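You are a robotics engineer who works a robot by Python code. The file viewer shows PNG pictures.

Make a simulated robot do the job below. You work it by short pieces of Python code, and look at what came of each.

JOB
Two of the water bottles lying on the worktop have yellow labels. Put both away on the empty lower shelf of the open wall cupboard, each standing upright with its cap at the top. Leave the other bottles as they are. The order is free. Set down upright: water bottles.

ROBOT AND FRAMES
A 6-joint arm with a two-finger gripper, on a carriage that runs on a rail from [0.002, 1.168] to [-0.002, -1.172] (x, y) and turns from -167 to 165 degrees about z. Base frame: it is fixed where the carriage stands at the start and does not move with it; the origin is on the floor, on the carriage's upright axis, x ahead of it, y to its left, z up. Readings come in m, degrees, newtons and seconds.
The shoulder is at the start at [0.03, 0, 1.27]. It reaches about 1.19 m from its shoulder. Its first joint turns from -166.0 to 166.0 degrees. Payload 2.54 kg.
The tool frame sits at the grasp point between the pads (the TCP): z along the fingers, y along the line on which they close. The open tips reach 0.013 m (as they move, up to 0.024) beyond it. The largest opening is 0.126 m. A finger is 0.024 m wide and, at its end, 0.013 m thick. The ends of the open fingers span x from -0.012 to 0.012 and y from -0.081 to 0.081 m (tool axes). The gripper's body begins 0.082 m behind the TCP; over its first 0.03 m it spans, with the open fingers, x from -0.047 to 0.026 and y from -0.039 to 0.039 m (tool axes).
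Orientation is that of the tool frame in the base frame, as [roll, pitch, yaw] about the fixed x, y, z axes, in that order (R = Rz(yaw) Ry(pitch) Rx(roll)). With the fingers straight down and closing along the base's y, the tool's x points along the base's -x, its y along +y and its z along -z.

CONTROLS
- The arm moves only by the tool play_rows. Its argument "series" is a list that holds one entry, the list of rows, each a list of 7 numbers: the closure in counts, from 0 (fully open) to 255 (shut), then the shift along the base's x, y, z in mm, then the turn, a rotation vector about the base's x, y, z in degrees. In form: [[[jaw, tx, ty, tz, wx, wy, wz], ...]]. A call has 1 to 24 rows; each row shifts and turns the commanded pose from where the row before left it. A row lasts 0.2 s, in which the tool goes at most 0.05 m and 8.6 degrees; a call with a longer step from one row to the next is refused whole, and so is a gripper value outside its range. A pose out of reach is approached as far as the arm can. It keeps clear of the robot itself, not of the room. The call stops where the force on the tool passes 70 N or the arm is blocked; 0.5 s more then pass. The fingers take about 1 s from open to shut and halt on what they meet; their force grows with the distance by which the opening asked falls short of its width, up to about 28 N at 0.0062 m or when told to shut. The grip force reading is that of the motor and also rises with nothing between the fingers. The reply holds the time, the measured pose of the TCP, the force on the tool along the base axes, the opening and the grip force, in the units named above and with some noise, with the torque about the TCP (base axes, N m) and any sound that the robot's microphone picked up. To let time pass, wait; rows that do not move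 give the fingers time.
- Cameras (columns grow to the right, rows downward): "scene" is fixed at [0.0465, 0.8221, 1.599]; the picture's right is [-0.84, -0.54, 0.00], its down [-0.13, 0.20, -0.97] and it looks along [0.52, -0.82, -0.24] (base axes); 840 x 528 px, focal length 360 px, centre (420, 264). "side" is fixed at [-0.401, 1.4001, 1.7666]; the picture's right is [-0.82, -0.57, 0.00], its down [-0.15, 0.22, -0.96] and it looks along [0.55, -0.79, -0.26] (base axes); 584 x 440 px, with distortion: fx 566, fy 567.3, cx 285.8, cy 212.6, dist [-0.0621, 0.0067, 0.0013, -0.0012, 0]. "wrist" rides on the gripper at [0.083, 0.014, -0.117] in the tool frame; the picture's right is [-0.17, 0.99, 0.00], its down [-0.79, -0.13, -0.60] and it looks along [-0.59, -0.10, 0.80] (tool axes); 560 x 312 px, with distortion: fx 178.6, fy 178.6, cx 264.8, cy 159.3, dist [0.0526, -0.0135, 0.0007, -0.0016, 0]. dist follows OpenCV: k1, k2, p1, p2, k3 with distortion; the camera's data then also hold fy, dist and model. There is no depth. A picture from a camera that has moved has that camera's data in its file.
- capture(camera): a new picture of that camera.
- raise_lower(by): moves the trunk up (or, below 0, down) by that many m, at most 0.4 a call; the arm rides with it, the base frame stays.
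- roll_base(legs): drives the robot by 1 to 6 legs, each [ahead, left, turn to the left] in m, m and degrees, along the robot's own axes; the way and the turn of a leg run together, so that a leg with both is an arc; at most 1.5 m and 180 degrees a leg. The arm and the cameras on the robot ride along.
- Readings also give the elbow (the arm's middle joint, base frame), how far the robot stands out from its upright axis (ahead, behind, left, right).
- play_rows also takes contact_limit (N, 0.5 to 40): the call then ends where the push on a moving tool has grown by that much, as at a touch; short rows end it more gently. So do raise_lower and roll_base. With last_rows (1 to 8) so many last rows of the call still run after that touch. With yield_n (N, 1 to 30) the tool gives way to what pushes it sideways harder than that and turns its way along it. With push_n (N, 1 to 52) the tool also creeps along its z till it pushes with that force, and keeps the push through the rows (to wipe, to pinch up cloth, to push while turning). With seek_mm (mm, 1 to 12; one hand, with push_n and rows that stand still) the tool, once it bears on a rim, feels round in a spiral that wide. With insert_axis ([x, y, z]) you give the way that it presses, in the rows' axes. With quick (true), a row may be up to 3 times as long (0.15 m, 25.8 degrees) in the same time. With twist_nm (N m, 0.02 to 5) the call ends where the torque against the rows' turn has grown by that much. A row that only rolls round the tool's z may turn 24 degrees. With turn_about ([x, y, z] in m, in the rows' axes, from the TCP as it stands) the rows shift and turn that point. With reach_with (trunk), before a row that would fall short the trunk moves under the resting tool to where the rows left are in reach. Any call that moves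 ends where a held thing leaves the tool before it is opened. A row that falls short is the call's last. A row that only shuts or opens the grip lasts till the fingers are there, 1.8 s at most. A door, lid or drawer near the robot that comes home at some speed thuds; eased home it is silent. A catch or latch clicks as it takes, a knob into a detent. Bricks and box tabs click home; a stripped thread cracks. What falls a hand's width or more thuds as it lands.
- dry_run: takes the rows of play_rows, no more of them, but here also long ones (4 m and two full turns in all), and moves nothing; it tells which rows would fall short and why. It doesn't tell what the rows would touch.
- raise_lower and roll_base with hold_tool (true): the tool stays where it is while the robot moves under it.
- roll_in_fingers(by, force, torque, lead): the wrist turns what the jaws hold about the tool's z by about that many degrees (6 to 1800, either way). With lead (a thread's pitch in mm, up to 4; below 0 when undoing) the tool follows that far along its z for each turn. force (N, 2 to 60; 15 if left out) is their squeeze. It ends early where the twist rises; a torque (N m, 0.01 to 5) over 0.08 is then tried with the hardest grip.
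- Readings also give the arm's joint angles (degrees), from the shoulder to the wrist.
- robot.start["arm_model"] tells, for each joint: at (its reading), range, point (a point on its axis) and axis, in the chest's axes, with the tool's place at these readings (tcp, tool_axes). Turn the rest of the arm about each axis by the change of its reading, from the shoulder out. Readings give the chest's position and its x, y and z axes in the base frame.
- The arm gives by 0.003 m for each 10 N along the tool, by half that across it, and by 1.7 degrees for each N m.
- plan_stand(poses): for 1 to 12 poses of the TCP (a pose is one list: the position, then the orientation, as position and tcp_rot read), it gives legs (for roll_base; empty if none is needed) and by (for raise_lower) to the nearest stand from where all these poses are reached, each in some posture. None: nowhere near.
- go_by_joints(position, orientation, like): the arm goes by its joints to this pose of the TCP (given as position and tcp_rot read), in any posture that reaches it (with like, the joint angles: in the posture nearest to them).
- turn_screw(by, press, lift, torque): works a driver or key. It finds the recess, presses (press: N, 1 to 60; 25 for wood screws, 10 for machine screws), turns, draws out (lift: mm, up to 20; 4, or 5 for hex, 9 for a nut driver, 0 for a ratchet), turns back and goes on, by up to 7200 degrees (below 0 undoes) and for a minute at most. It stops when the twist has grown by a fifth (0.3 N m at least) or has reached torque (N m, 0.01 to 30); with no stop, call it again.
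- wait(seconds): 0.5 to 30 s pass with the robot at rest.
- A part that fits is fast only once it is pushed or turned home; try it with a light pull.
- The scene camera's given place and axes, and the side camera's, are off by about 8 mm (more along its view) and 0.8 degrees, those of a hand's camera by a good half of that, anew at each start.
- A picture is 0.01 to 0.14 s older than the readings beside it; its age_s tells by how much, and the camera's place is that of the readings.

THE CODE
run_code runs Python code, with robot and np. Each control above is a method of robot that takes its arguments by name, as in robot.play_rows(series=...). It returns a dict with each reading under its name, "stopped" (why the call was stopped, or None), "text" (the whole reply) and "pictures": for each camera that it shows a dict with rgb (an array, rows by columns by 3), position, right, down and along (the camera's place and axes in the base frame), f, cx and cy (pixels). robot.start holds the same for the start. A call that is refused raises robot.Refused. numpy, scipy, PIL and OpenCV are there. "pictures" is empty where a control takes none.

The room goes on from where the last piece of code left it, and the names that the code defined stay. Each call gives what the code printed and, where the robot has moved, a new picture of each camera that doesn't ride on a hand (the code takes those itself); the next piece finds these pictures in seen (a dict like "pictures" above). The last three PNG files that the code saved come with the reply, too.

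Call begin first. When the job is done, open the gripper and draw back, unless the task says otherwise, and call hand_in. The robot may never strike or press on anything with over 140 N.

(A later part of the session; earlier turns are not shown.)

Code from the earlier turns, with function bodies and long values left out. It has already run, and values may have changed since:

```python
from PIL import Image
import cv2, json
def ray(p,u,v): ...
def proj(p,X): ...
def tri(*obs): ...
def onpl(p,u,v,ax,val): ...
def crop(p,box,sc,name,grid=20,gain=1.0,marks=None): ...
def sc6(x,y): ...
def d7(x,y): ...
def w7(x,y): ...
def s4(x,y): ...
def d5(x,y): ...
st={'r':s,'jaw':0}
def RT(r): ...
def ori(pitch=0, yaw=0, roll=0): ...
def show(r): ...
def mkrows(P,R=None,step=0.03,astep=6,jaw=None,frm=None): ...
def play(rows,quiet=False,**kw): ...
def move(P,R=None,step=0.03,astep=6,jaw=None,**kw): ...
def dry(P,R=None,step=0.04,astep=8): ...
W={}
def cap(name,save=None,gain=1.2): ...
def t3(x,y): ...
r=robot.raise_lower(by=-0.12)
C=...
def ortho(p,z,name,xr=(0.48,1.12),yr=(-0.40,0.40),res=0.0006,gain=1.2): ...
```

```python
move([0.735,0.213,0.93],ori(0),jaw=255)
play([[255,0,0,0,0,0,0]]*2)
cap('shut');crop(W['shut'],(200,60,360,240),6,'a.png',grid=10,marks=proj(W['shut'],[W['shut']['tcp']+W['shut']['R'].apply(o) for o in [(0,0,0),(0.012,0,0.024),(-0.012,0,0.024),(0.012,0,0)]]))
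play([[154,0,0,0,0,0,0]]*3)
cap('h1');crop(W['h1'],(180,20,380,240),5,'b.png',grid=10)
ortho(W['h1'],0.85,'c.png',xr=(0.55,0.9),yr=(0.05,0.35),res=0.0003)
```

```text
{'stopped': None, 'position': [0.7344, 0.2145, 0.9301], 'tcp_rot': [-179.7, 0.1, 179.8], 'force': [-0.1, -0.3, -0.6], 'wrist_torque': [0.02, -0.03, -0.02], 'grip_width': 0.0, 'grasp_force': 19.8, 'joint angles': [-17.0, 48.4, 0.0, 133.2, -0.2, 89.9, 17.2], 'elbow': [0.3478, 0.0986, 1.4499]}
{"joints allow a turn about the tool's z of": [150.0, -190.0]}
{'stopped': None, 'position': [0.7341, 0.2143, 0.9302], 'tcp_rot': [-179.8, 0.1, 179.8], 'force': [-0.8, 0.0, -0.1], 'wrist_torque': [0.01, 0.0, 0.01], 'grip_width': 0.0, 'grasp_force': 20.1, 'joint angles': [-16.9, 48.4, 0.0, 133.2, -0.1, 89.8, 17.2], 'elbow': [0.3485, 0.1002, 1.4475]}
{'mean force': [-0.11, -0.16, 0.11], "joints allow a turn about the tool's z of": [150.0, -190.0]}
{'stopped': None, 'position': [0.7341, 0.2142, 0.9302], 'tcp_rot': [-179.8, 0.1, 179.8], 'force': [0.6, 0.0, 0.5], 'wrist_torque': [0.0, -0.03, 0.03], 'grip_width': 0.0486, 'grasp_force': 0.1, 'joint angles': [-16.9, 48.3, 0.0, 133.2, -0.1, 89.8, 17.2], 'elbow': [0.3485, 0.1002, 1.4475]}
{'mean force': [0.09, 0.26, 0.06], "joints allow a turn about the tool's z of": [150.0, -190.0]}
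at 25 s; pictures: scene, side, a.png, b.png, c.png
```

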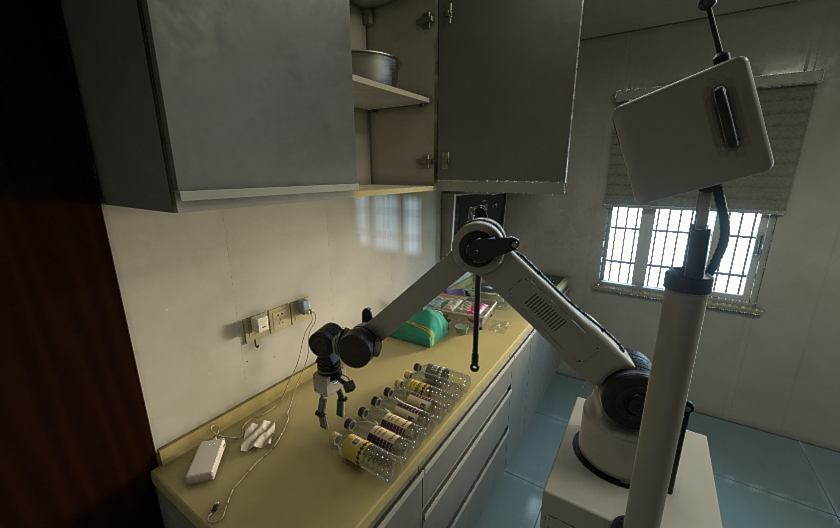

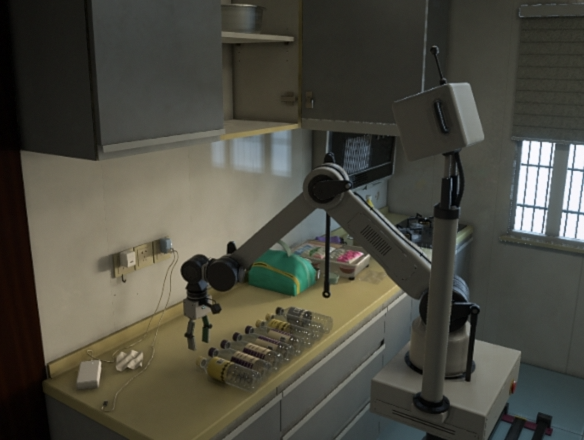

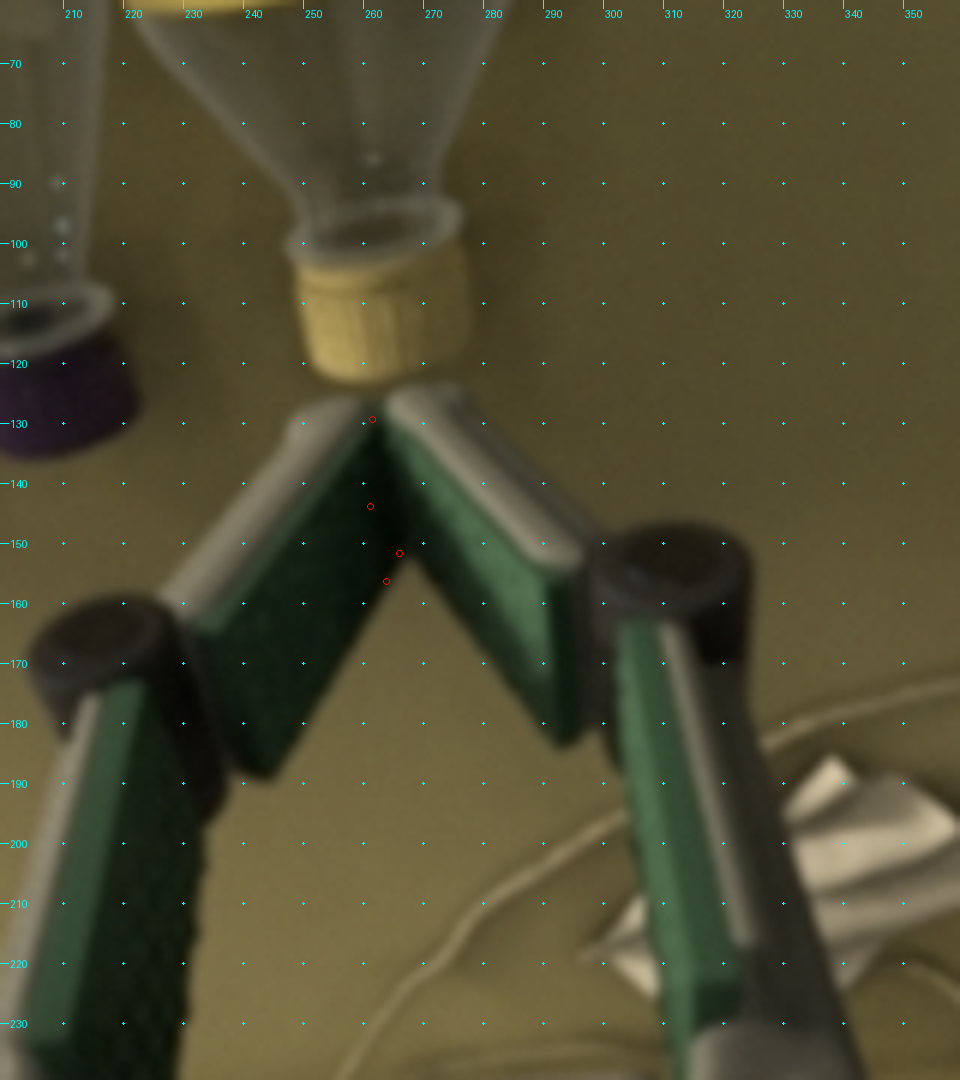

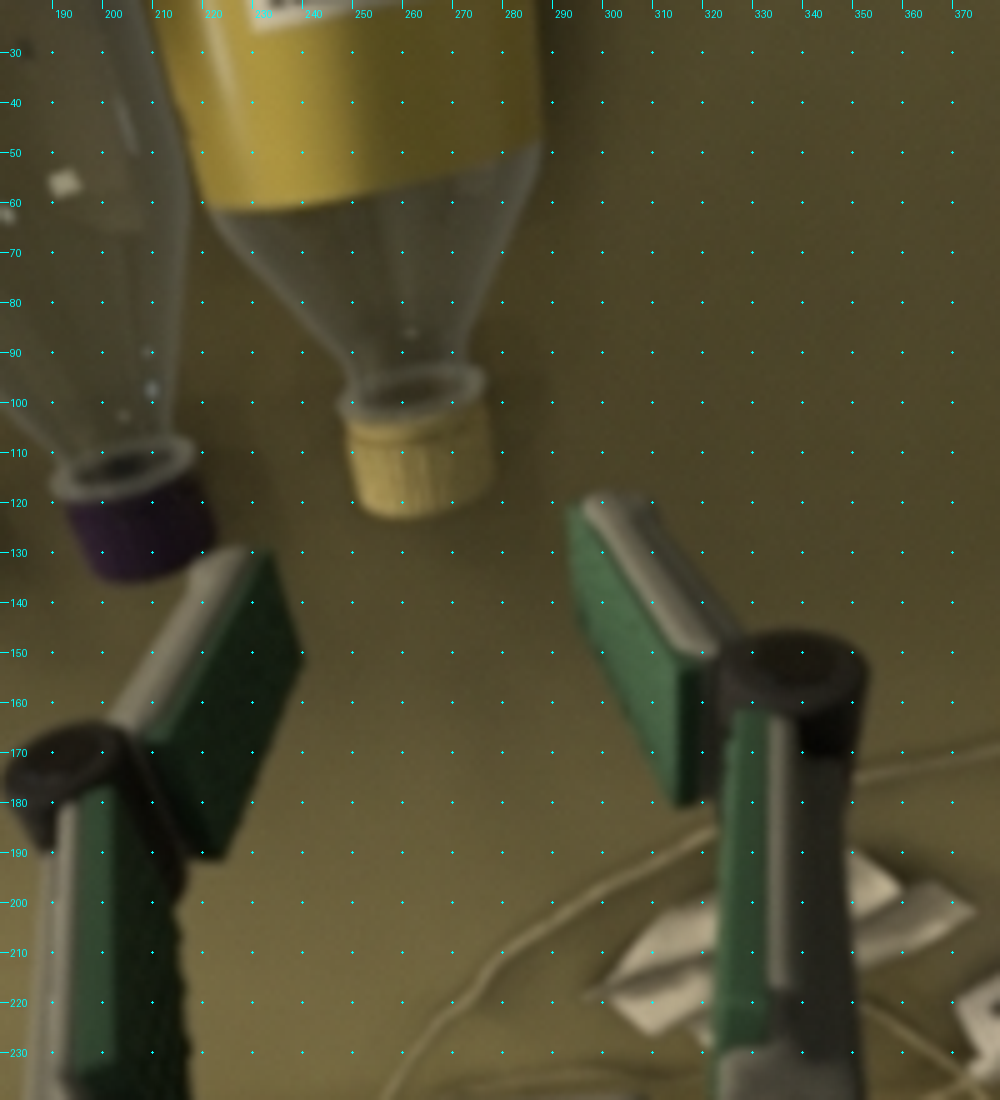

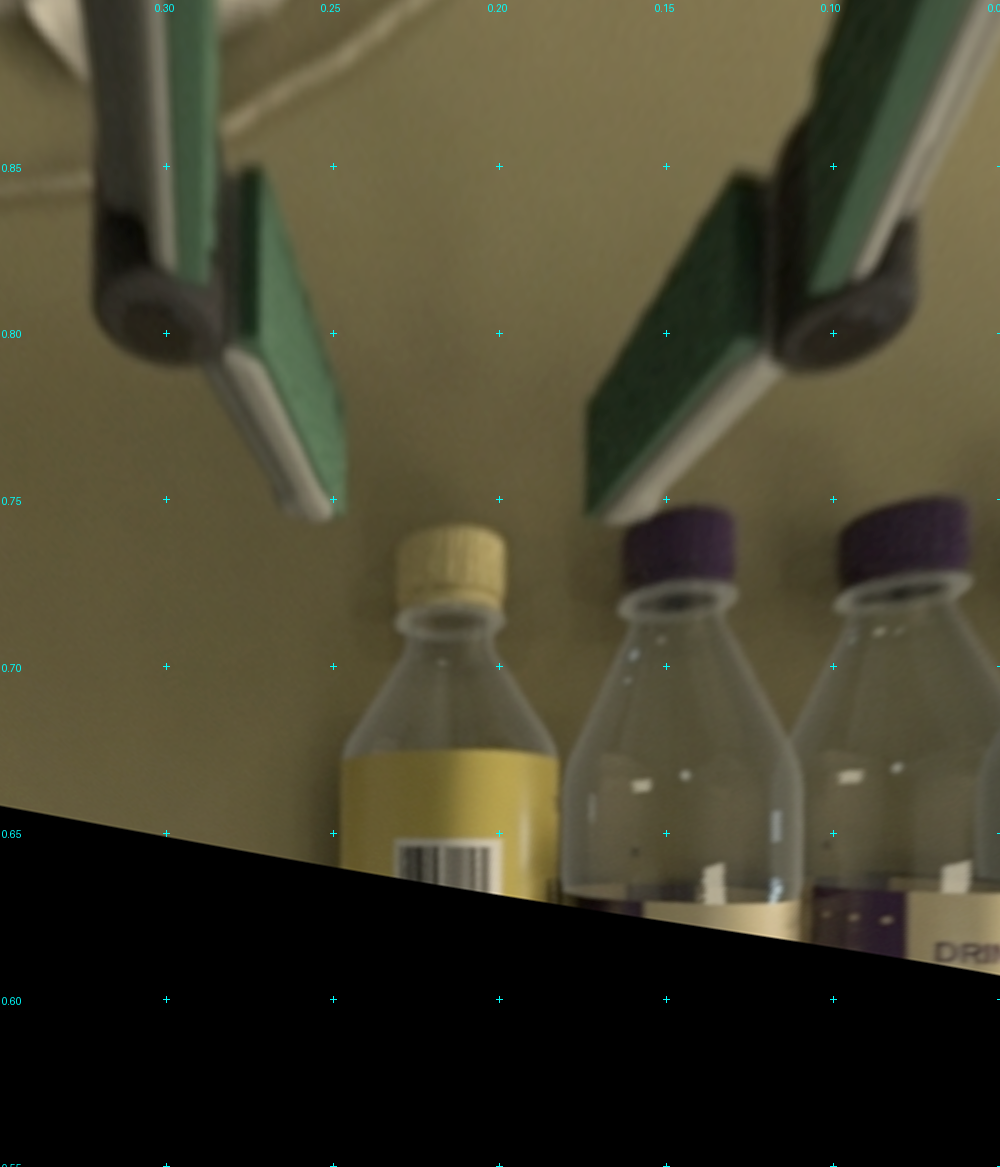

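```python
def intool(p,u,v,xt=0.012):
    o,r=ray(p,u,v);o=p['R'].inv().apply(o-p['tcp']);r=p['R'].inv().apply(r)
    return (o+r*(xt-o[0])/r[0]).round(4)
print('shut',intool(W['shut'],262.3,126),intool(W['shut'],267.3,151.5,-0.012),intool(W['shut'],236,165),intool(W['shut'],289,155))
print('h1',intool(W['h1'],233,130),intool(W['h1'],293,121),intool(W['h1'],212,167),intool(W['h1'],315,152))
print('h1 far',intool(W['h1'],240,152,-0.012),intool(W['h1'],294,139,-0.012),intool(W['h1'],224,191,-0.012),intool(W['h1'],315,181,-0.012))
print('knuckle outer',intool(W['h1'],181,175,0.014),intool(W['h1'],353,154,0.014))
print('open',intool(W['b3'],*t3(533,432)),intool(W['b3'],*t3(1073,352)),intool(W['b3'],*t3(500,553)),intool(W['b3'],*t3(1102,467)))
# neck ring centres
print('ringY1',tri((W['h1'],262,98),(W['b2'],*t3(869,449)),(W['b3'],*t3(1655,338))))
print('ringP2',tri((W['h1'],204.5,113),(W['b2'],*t3(738,476)),(W['b3'],*t3(1474,374)),(W['b1'],*t3(1029,421))))
print('ringY6',tri((W['b2'],*t3(259,546)),(W['b3'],*t3(850,458)),(W['b1'],*t3(679,470))))
ortho(W['b1'],0.855,'a.png',xr=(0.48,0.8),yr=(-0.32,0.28),res=0.0004)
```

```text
shut [0.012  0.0006 0.0304] [-0.012   0.0012  0.0242] [ 0.012  -0.0171 -0.0222] [ 0.012   0.0191 -0.0192]
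h1 [ 0.012  -0.0267  0.0315] [0.012  0.0283 0.0308] [ 0.012  -0.0341 -0.0208] [ 0.012   0.0362 -0.0198]
h1 far [-0.012  -0.0261  0.0301] [-0.012   0.0288  0.0397] [-0.012  -0.033  -0.0211] [-0.012   0.0356 -0.0223]
knuckle outer [ 0.014  -0.0528 -0.0276] [ 0.014   0.056  -0.0297]
open [ 0.012  -0.0767  0.0187] [0.012  0.077  0.0177] [ 0.012  -0.062  -0.0344] [ 0.012   0.063  -0.0318]
ringY1 (array([0.7146, 0.2152, 0.8572]), [0.0034, 0.0008, 0.0032])
ringP2 (array([0.7201, 0.1484, 0.8559]), [0.0029, 0.0003, 0.0034, 0.0019])
ringY6 (array([ 0.723 , -0.115 ,  0.8527]), [0.0016, 0.0016, 0.0029])
at 25 s; pictures: a.png
```

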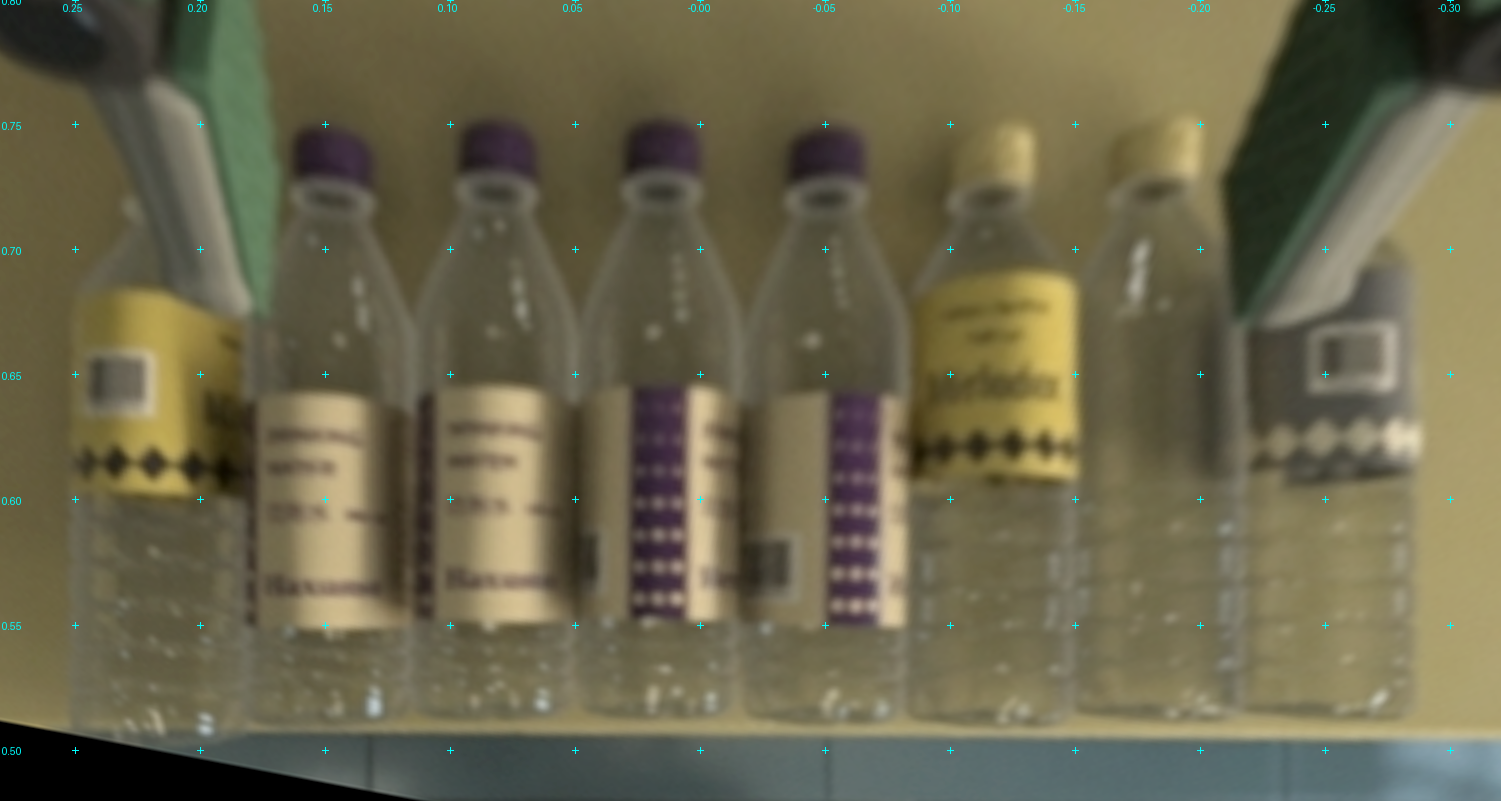

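```python
move([0.730,0.2138,0.90],ori(0),jaw=160,step=0.01)
cap('h2')
move([0.730,0.2138,0.862],ori(0),step=0.005,contact_limit=4)
cap('h3');crop(W['h2'],(180,60,380,240),5,'a.png',grid=10);crop(W['h3'],(180,60,380,240),5,'b.png',grid=10)
```

```text
{'stopped': None, 'position': [0.7298, 0.2123, 0.9016], 'tcp_rot': [-180.0, 0.3, 179.7], 'force': [-0.1, -0.3, 0.2], 'wrist_torque': [0.01, 0.02, -0.02], 'grip_width': 0.0451, 'grasp_force': 0.1, 'joint angles': [-17.0, 50.7, 0.0, 136.3, -0.1, 89.7, 17.2], 'elbow': [0.3622, 0.1007, 1.4346]}
{"joints allow a turn about the tool's z of": [150.0, -190.0]}
{'stopped': None, 'position': [0.7313, 0.2128, 0.8625], 'tcp_rot': [179.6, 0.0, -179.7], 'force': [-0.5, -0.1, -1.1], 'wrist_torque': [0.04, 0.01, 0.01], 'grip_width': 0.0451, 'grasp_force': 0.0, 'joint angles': [-16.9, 54.6, 0.0, 139.5, 0.4, 89.9, 16.6], 'elbow': [0.3789, 0.1045, 1.4129]}
{"joints allow a turn about the tool's z of": [150.0, -180.0]}
at 29 s; pictures: scene, side, a.png, b.png
```

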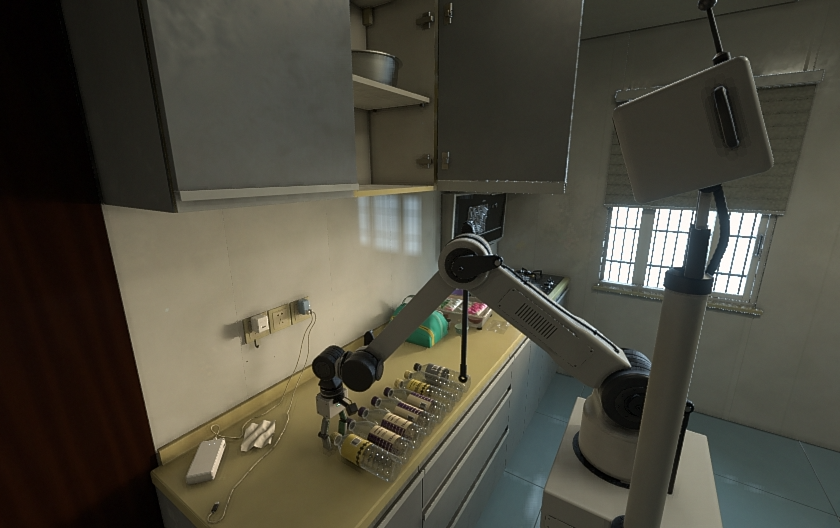

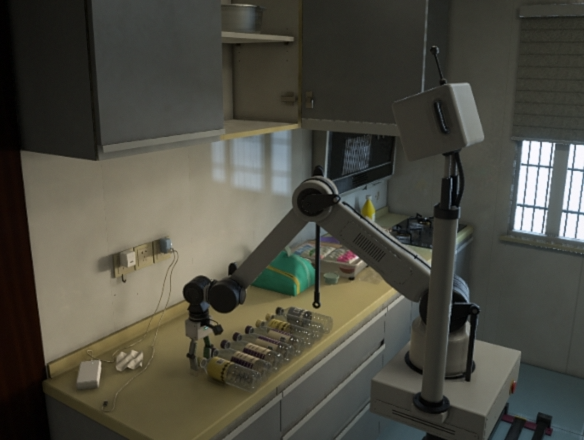

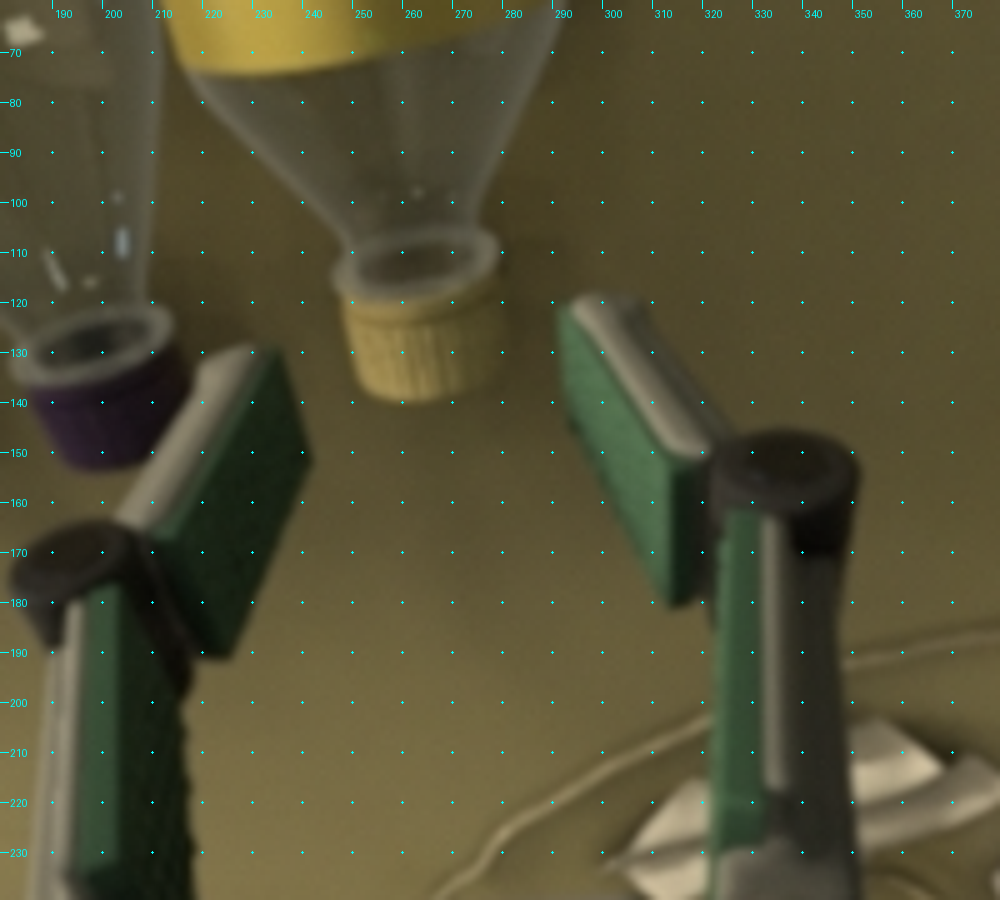

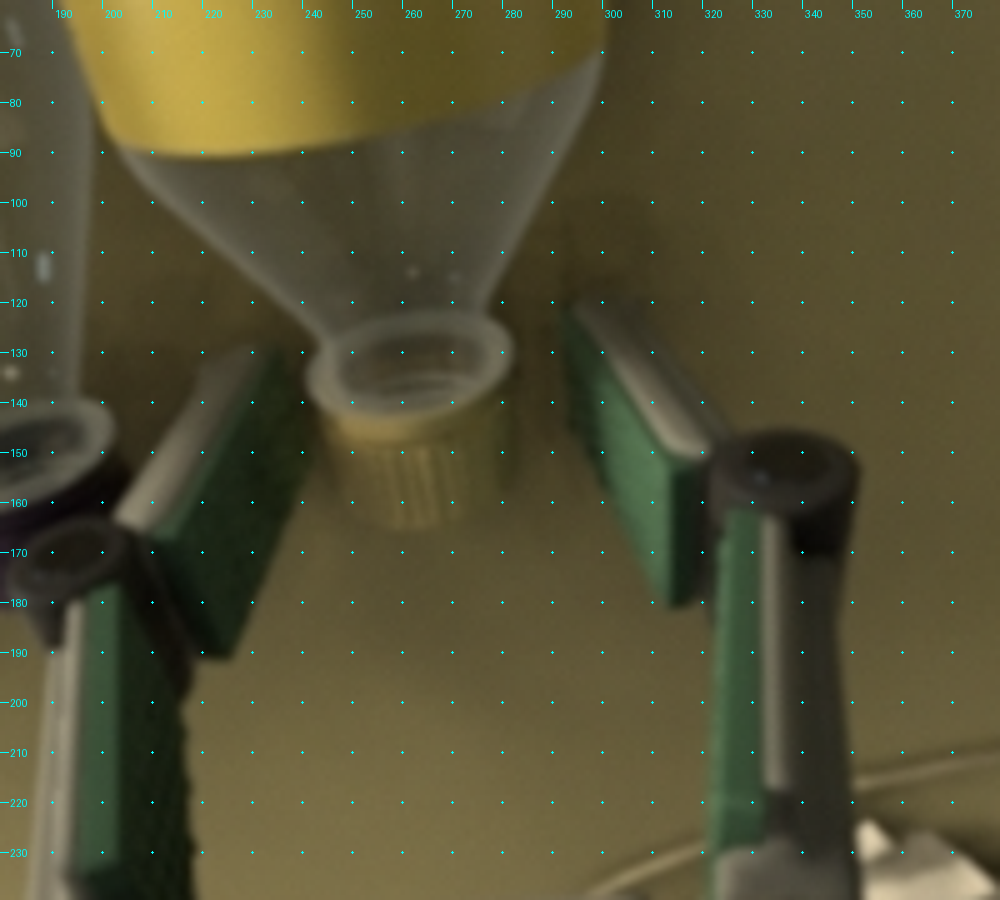

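```python
print(tri((W['h1'],262,98),(W['h2'],263,112.5),(W['h3'],261.5,132.5)))
for j in (180,190,198,206):
    r=play([[j,0,0,0,0,0,0]]*2,quiet=True);print(j,r['grip_width'],r['grasp_force'],r['mean force'],r['position'])
cap('h4');crop(W['h4'],(160,20,380,240),5,'a.png',grid=10)
```

```text
(array([0.7103, 0.2152, 0.8604]), [0.0011, 0.0005, 0.0011])
180 0.0352 0.1 [0.01, -0.13, -0.06] [0.7313, 0.2128, 0.8624]
190 0.031 0.0 [-0.2, -0.02, 0.23] [0.7313, 0.2128, 0.8624]
198 0.0271 0.1 [-0.12, 0.12, -0.28] [0.7313, 0.2128, 0.8624]
206 0.0257 14.7 [-0.17, -0.23, 0.07] [0.7313, 0.2128, 0.8625]
at 32 s; pictures: scene, side, a.png
```

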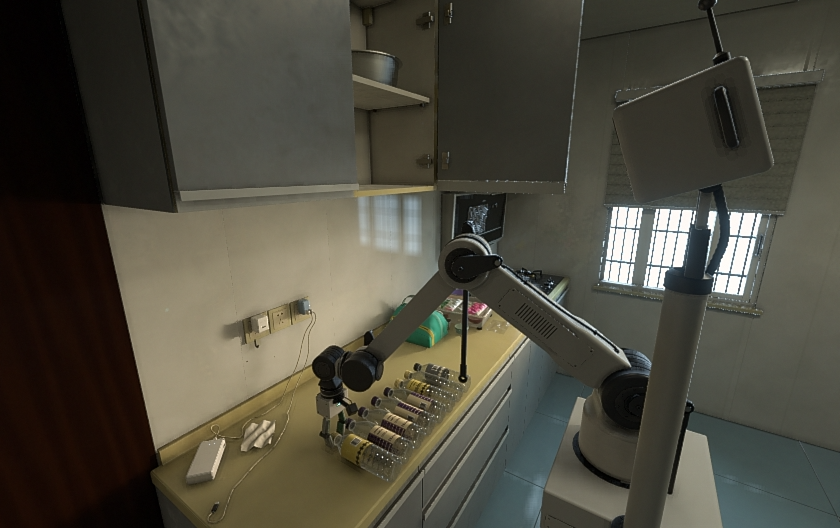

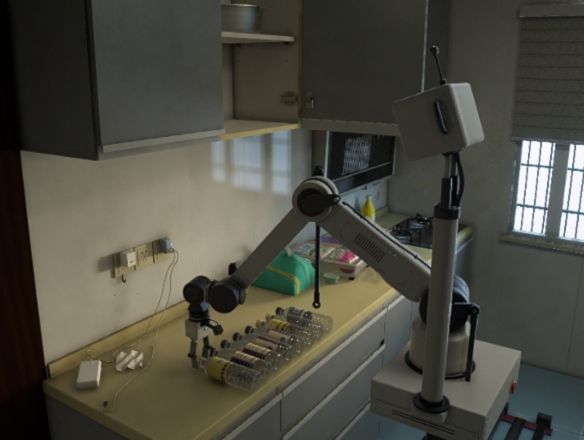

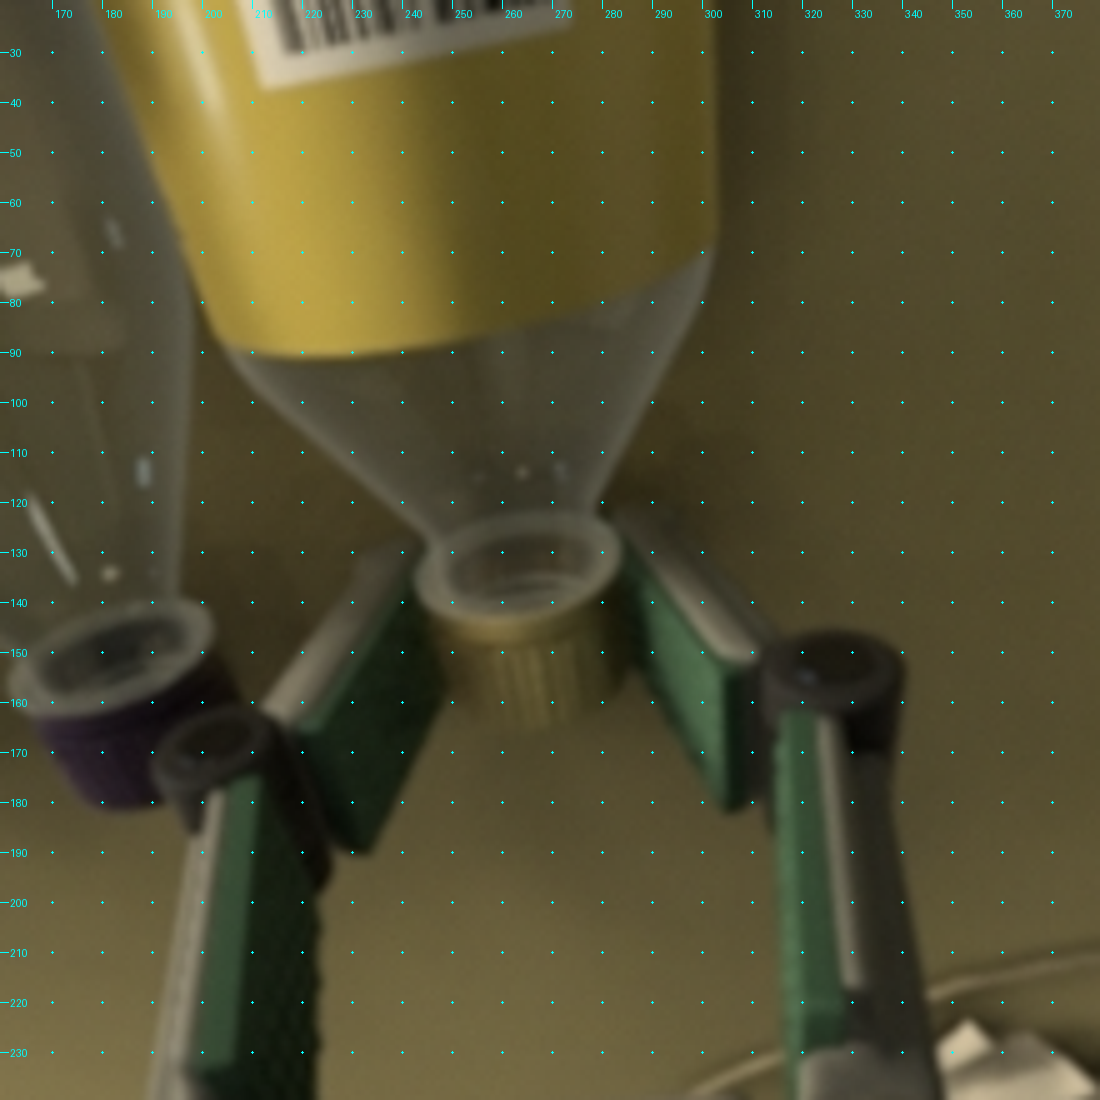

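```python
r=play([[208,5,0.6,0.1,0,0,0]]*10,contact_limit=10)
cap('h5','a.png')
```

```text
{'stopped': None, 'position': [0.7812, 0.2184, 0.8629], 'tcp_rot': [179.6, 0.0, -179.7], 'force': [0.3, 0.6, -0.4], 'wrist_torque': [-0.02, -0.02, -0.03], 'grip_width': 0.0257, 'grasp_force': 15.7, 'joint angles': [-16.2, 58.9, 0.0, 133.7, 0.3, 89.9, 15.9], 'elbow': [0.3995, 0.109, 1.385]}
{"joints allow a turn about the tool's z of": [150.0, -180.0]}
at 34 s; pictures: scene, side, a.png
```

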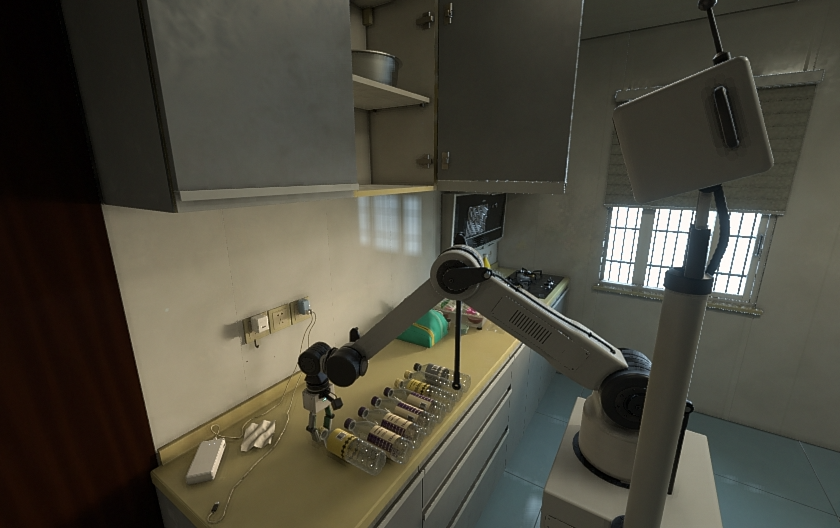

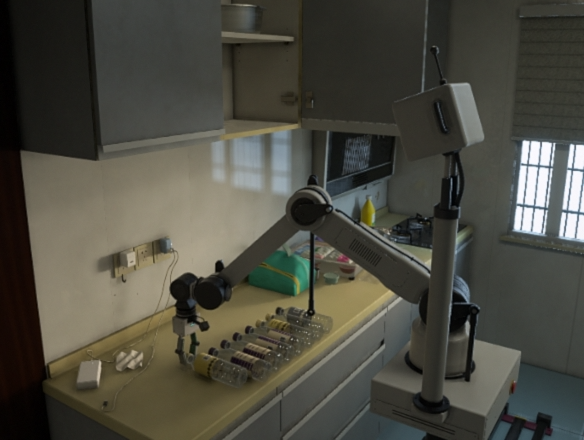

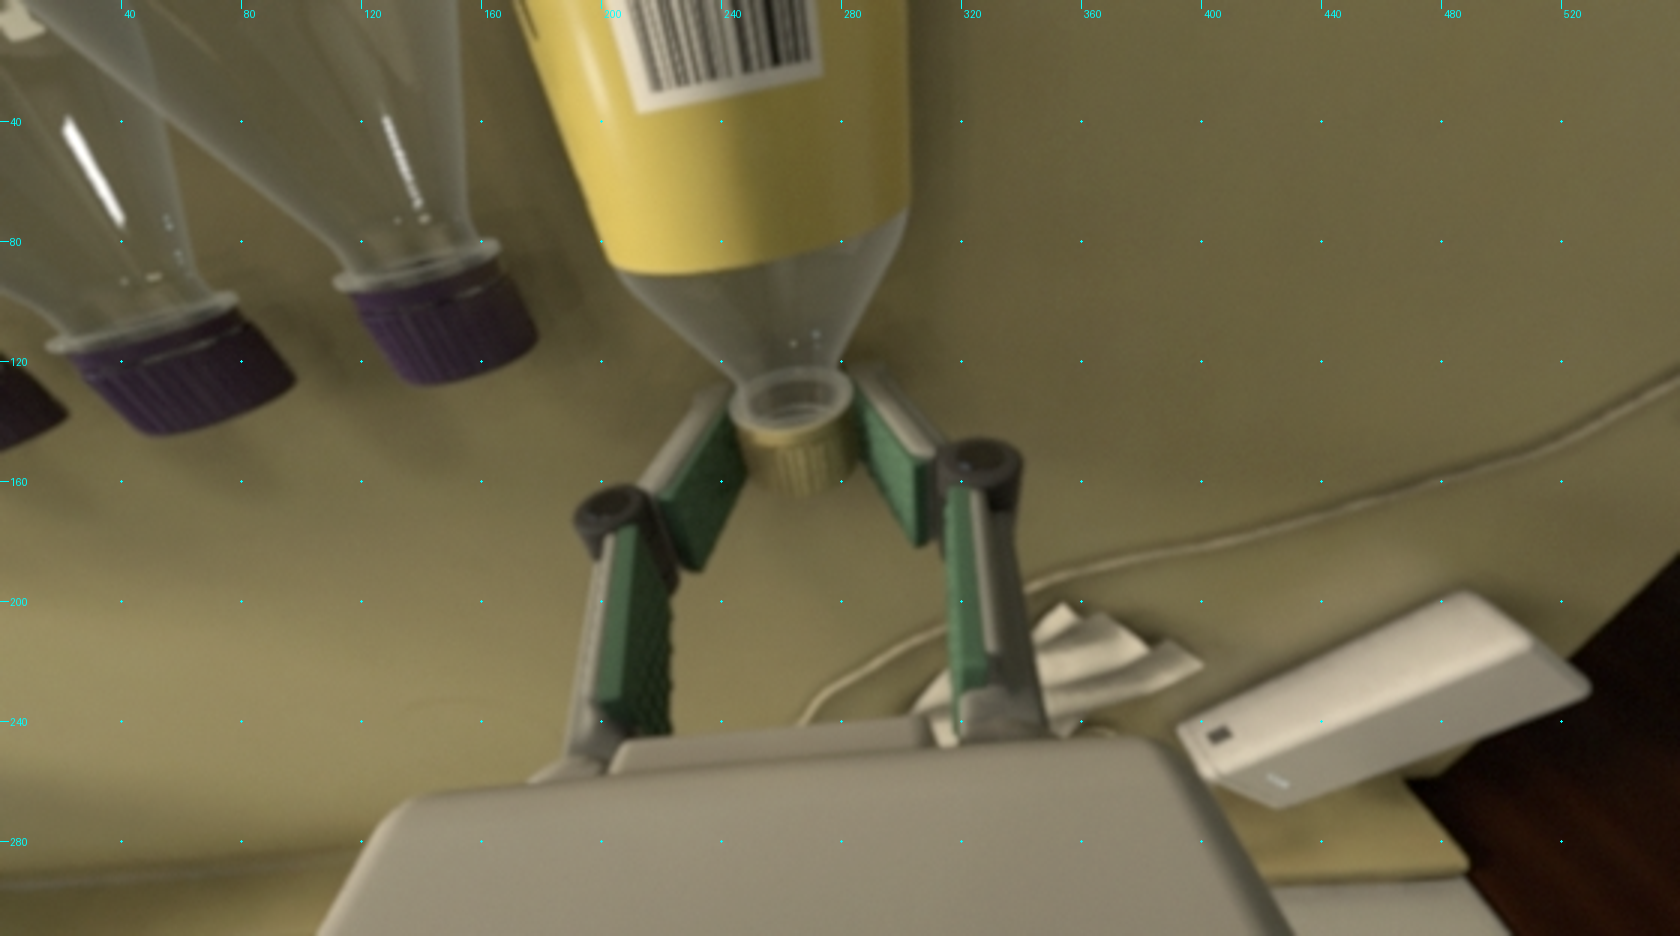

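```python
r=play([[208,5,1.0,0,0,0,0]]*16,contact_limit=10)
r=robot.wait(seconds=1.0);st['r']=r;print(r['force'],r['wrist_torque'])
cap('h6','a.png')
```

```text
{'stopped': None, 'position': [0.8603, 0.2355, 0.8618], 'tcp_rot': [179.6, 0.0, -179.7], 'force': [-0.1, 0.4, -0.7], 'wrist_torque': [0.02, -0.08, -0.01], 'grip_width': 0.0257, 'grasp_force': 15.4, 'joint angles': [-15.7, 67.9, 0.0, 122.6, 0.4, 89.9, 15.5], 'elbow': [0.4282, 0.1122, 1.3204]}
{"joints allow a turn about the tool's z of": [150.0, -180.0]}
[0.2, 0.8, 0.2] [-0.02, -0.04, 0.01]
at 39 s; pictures: scene, side, a.png
```

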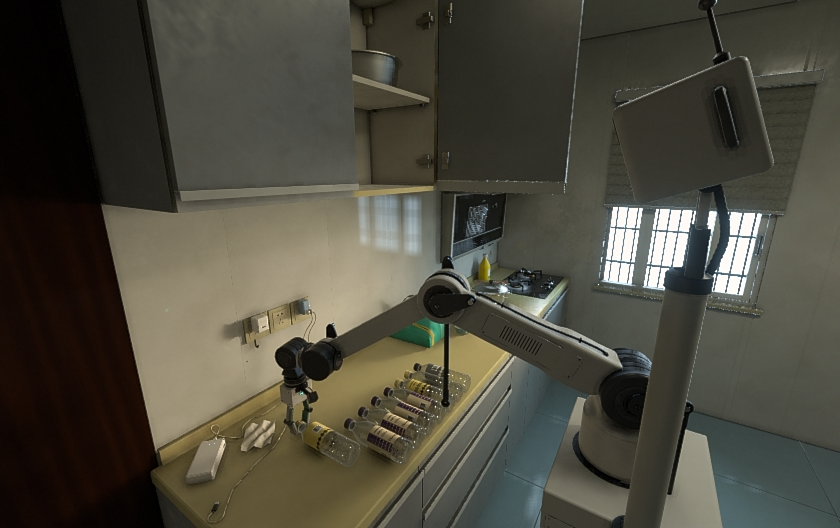

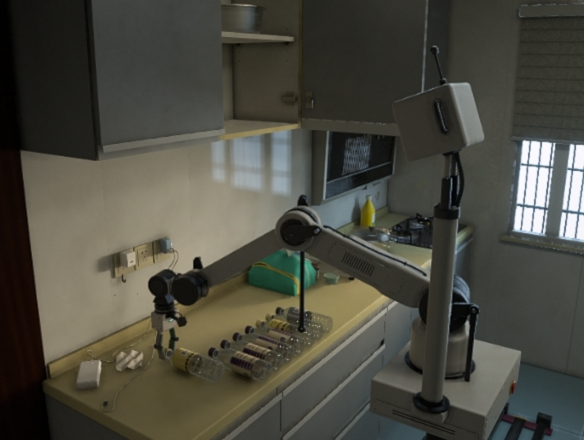

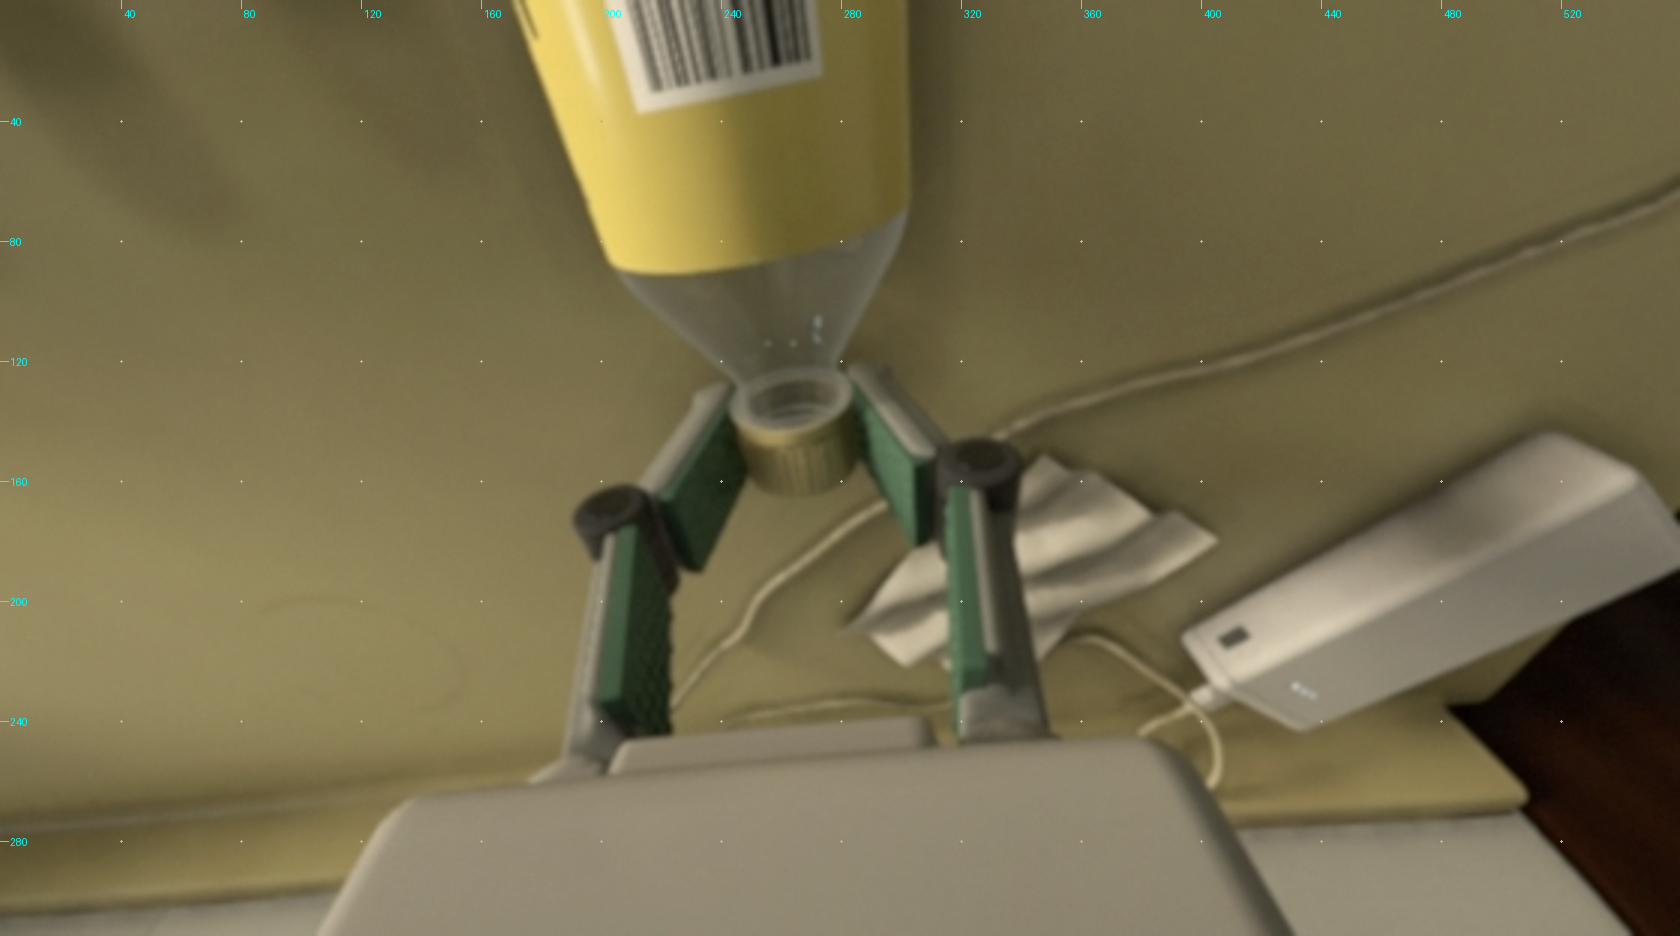

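```python
for j in (198,190,175,160):
    r=play([[j,0,0,0,0,0,0]]*3,quiet=True);print(j,r['grip_width'],r['grasp_force'],r['mean force'],r['position'])
cap('h7');crop(W['h7'],(160,20,380,240),4,'a.png',grid=10)
move([0.860,0.2355,0.93],step=0.015)
move([0.76,0.235,0.97],ori(-15),jaw=60)
cap('h8','b.png');ortho(W['h8'],0.855,'c.png',xr=(0.55,0.95),yr=(0.0,0.40),res=0.0004)
```

```text
198 0.0273 0.7 [0.0, -0.22, 0.18] [0.8605, 0.2354, 0.8629]
190 0.0313 0.0 [-0.12, 0.24, 0.19] [0.8605, 0.2353, 0.8629]
175 0.0381 0.0 [0.01, -0.01, -0.11] [0.8605, 0.2353, 0.8629]
160 0.0455 0.0 [0.23, -0.12, -0.22] [0.8605, 0.2353, 0.8629]
{'stopped': None, 'position': [0.8601, 0.2363, 0.9298], 'tcp_rot': [179.8, -0.2, -179.7], 'force': [-0.4, -0.1, -0.4], 'wrist_torque': [0.03, 0.04, 0.01], 'grip_width': 0.0455, 'grasp_force': 0.1, 'joint angles': [-15.8, 62.8, 0.0, 117.6, 0.2, 90.2, 15.5], 'elbow': [0.4124, 0.1078, 1.3603]}
{"joints allow a turn about the tool's z of": [150.0, -180.0]}
{'stopped': None, 'position': [0.7579, 0.2341, 0.9691], 'tcp_rot': [-180.0, -14.5, -179.8], 'force': [-0.1, -1.0, -0.1], 'wrist_torque': [0.02, -0.02, 0.03], 'grip_width': 0.095, 'grasp_force': 0.0, 'joint angles': [-16.5, 55.1, 0.0, 120.7, 4.2, 103.9, 16.8], 'elbow': [0.3801, 0.1033, 1.4088]}
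{"joints allow a turn about the tool's z of": [150.0, -190.0]}
at 46 s; pictures: scene, side, a.png, b.png, c.png
```

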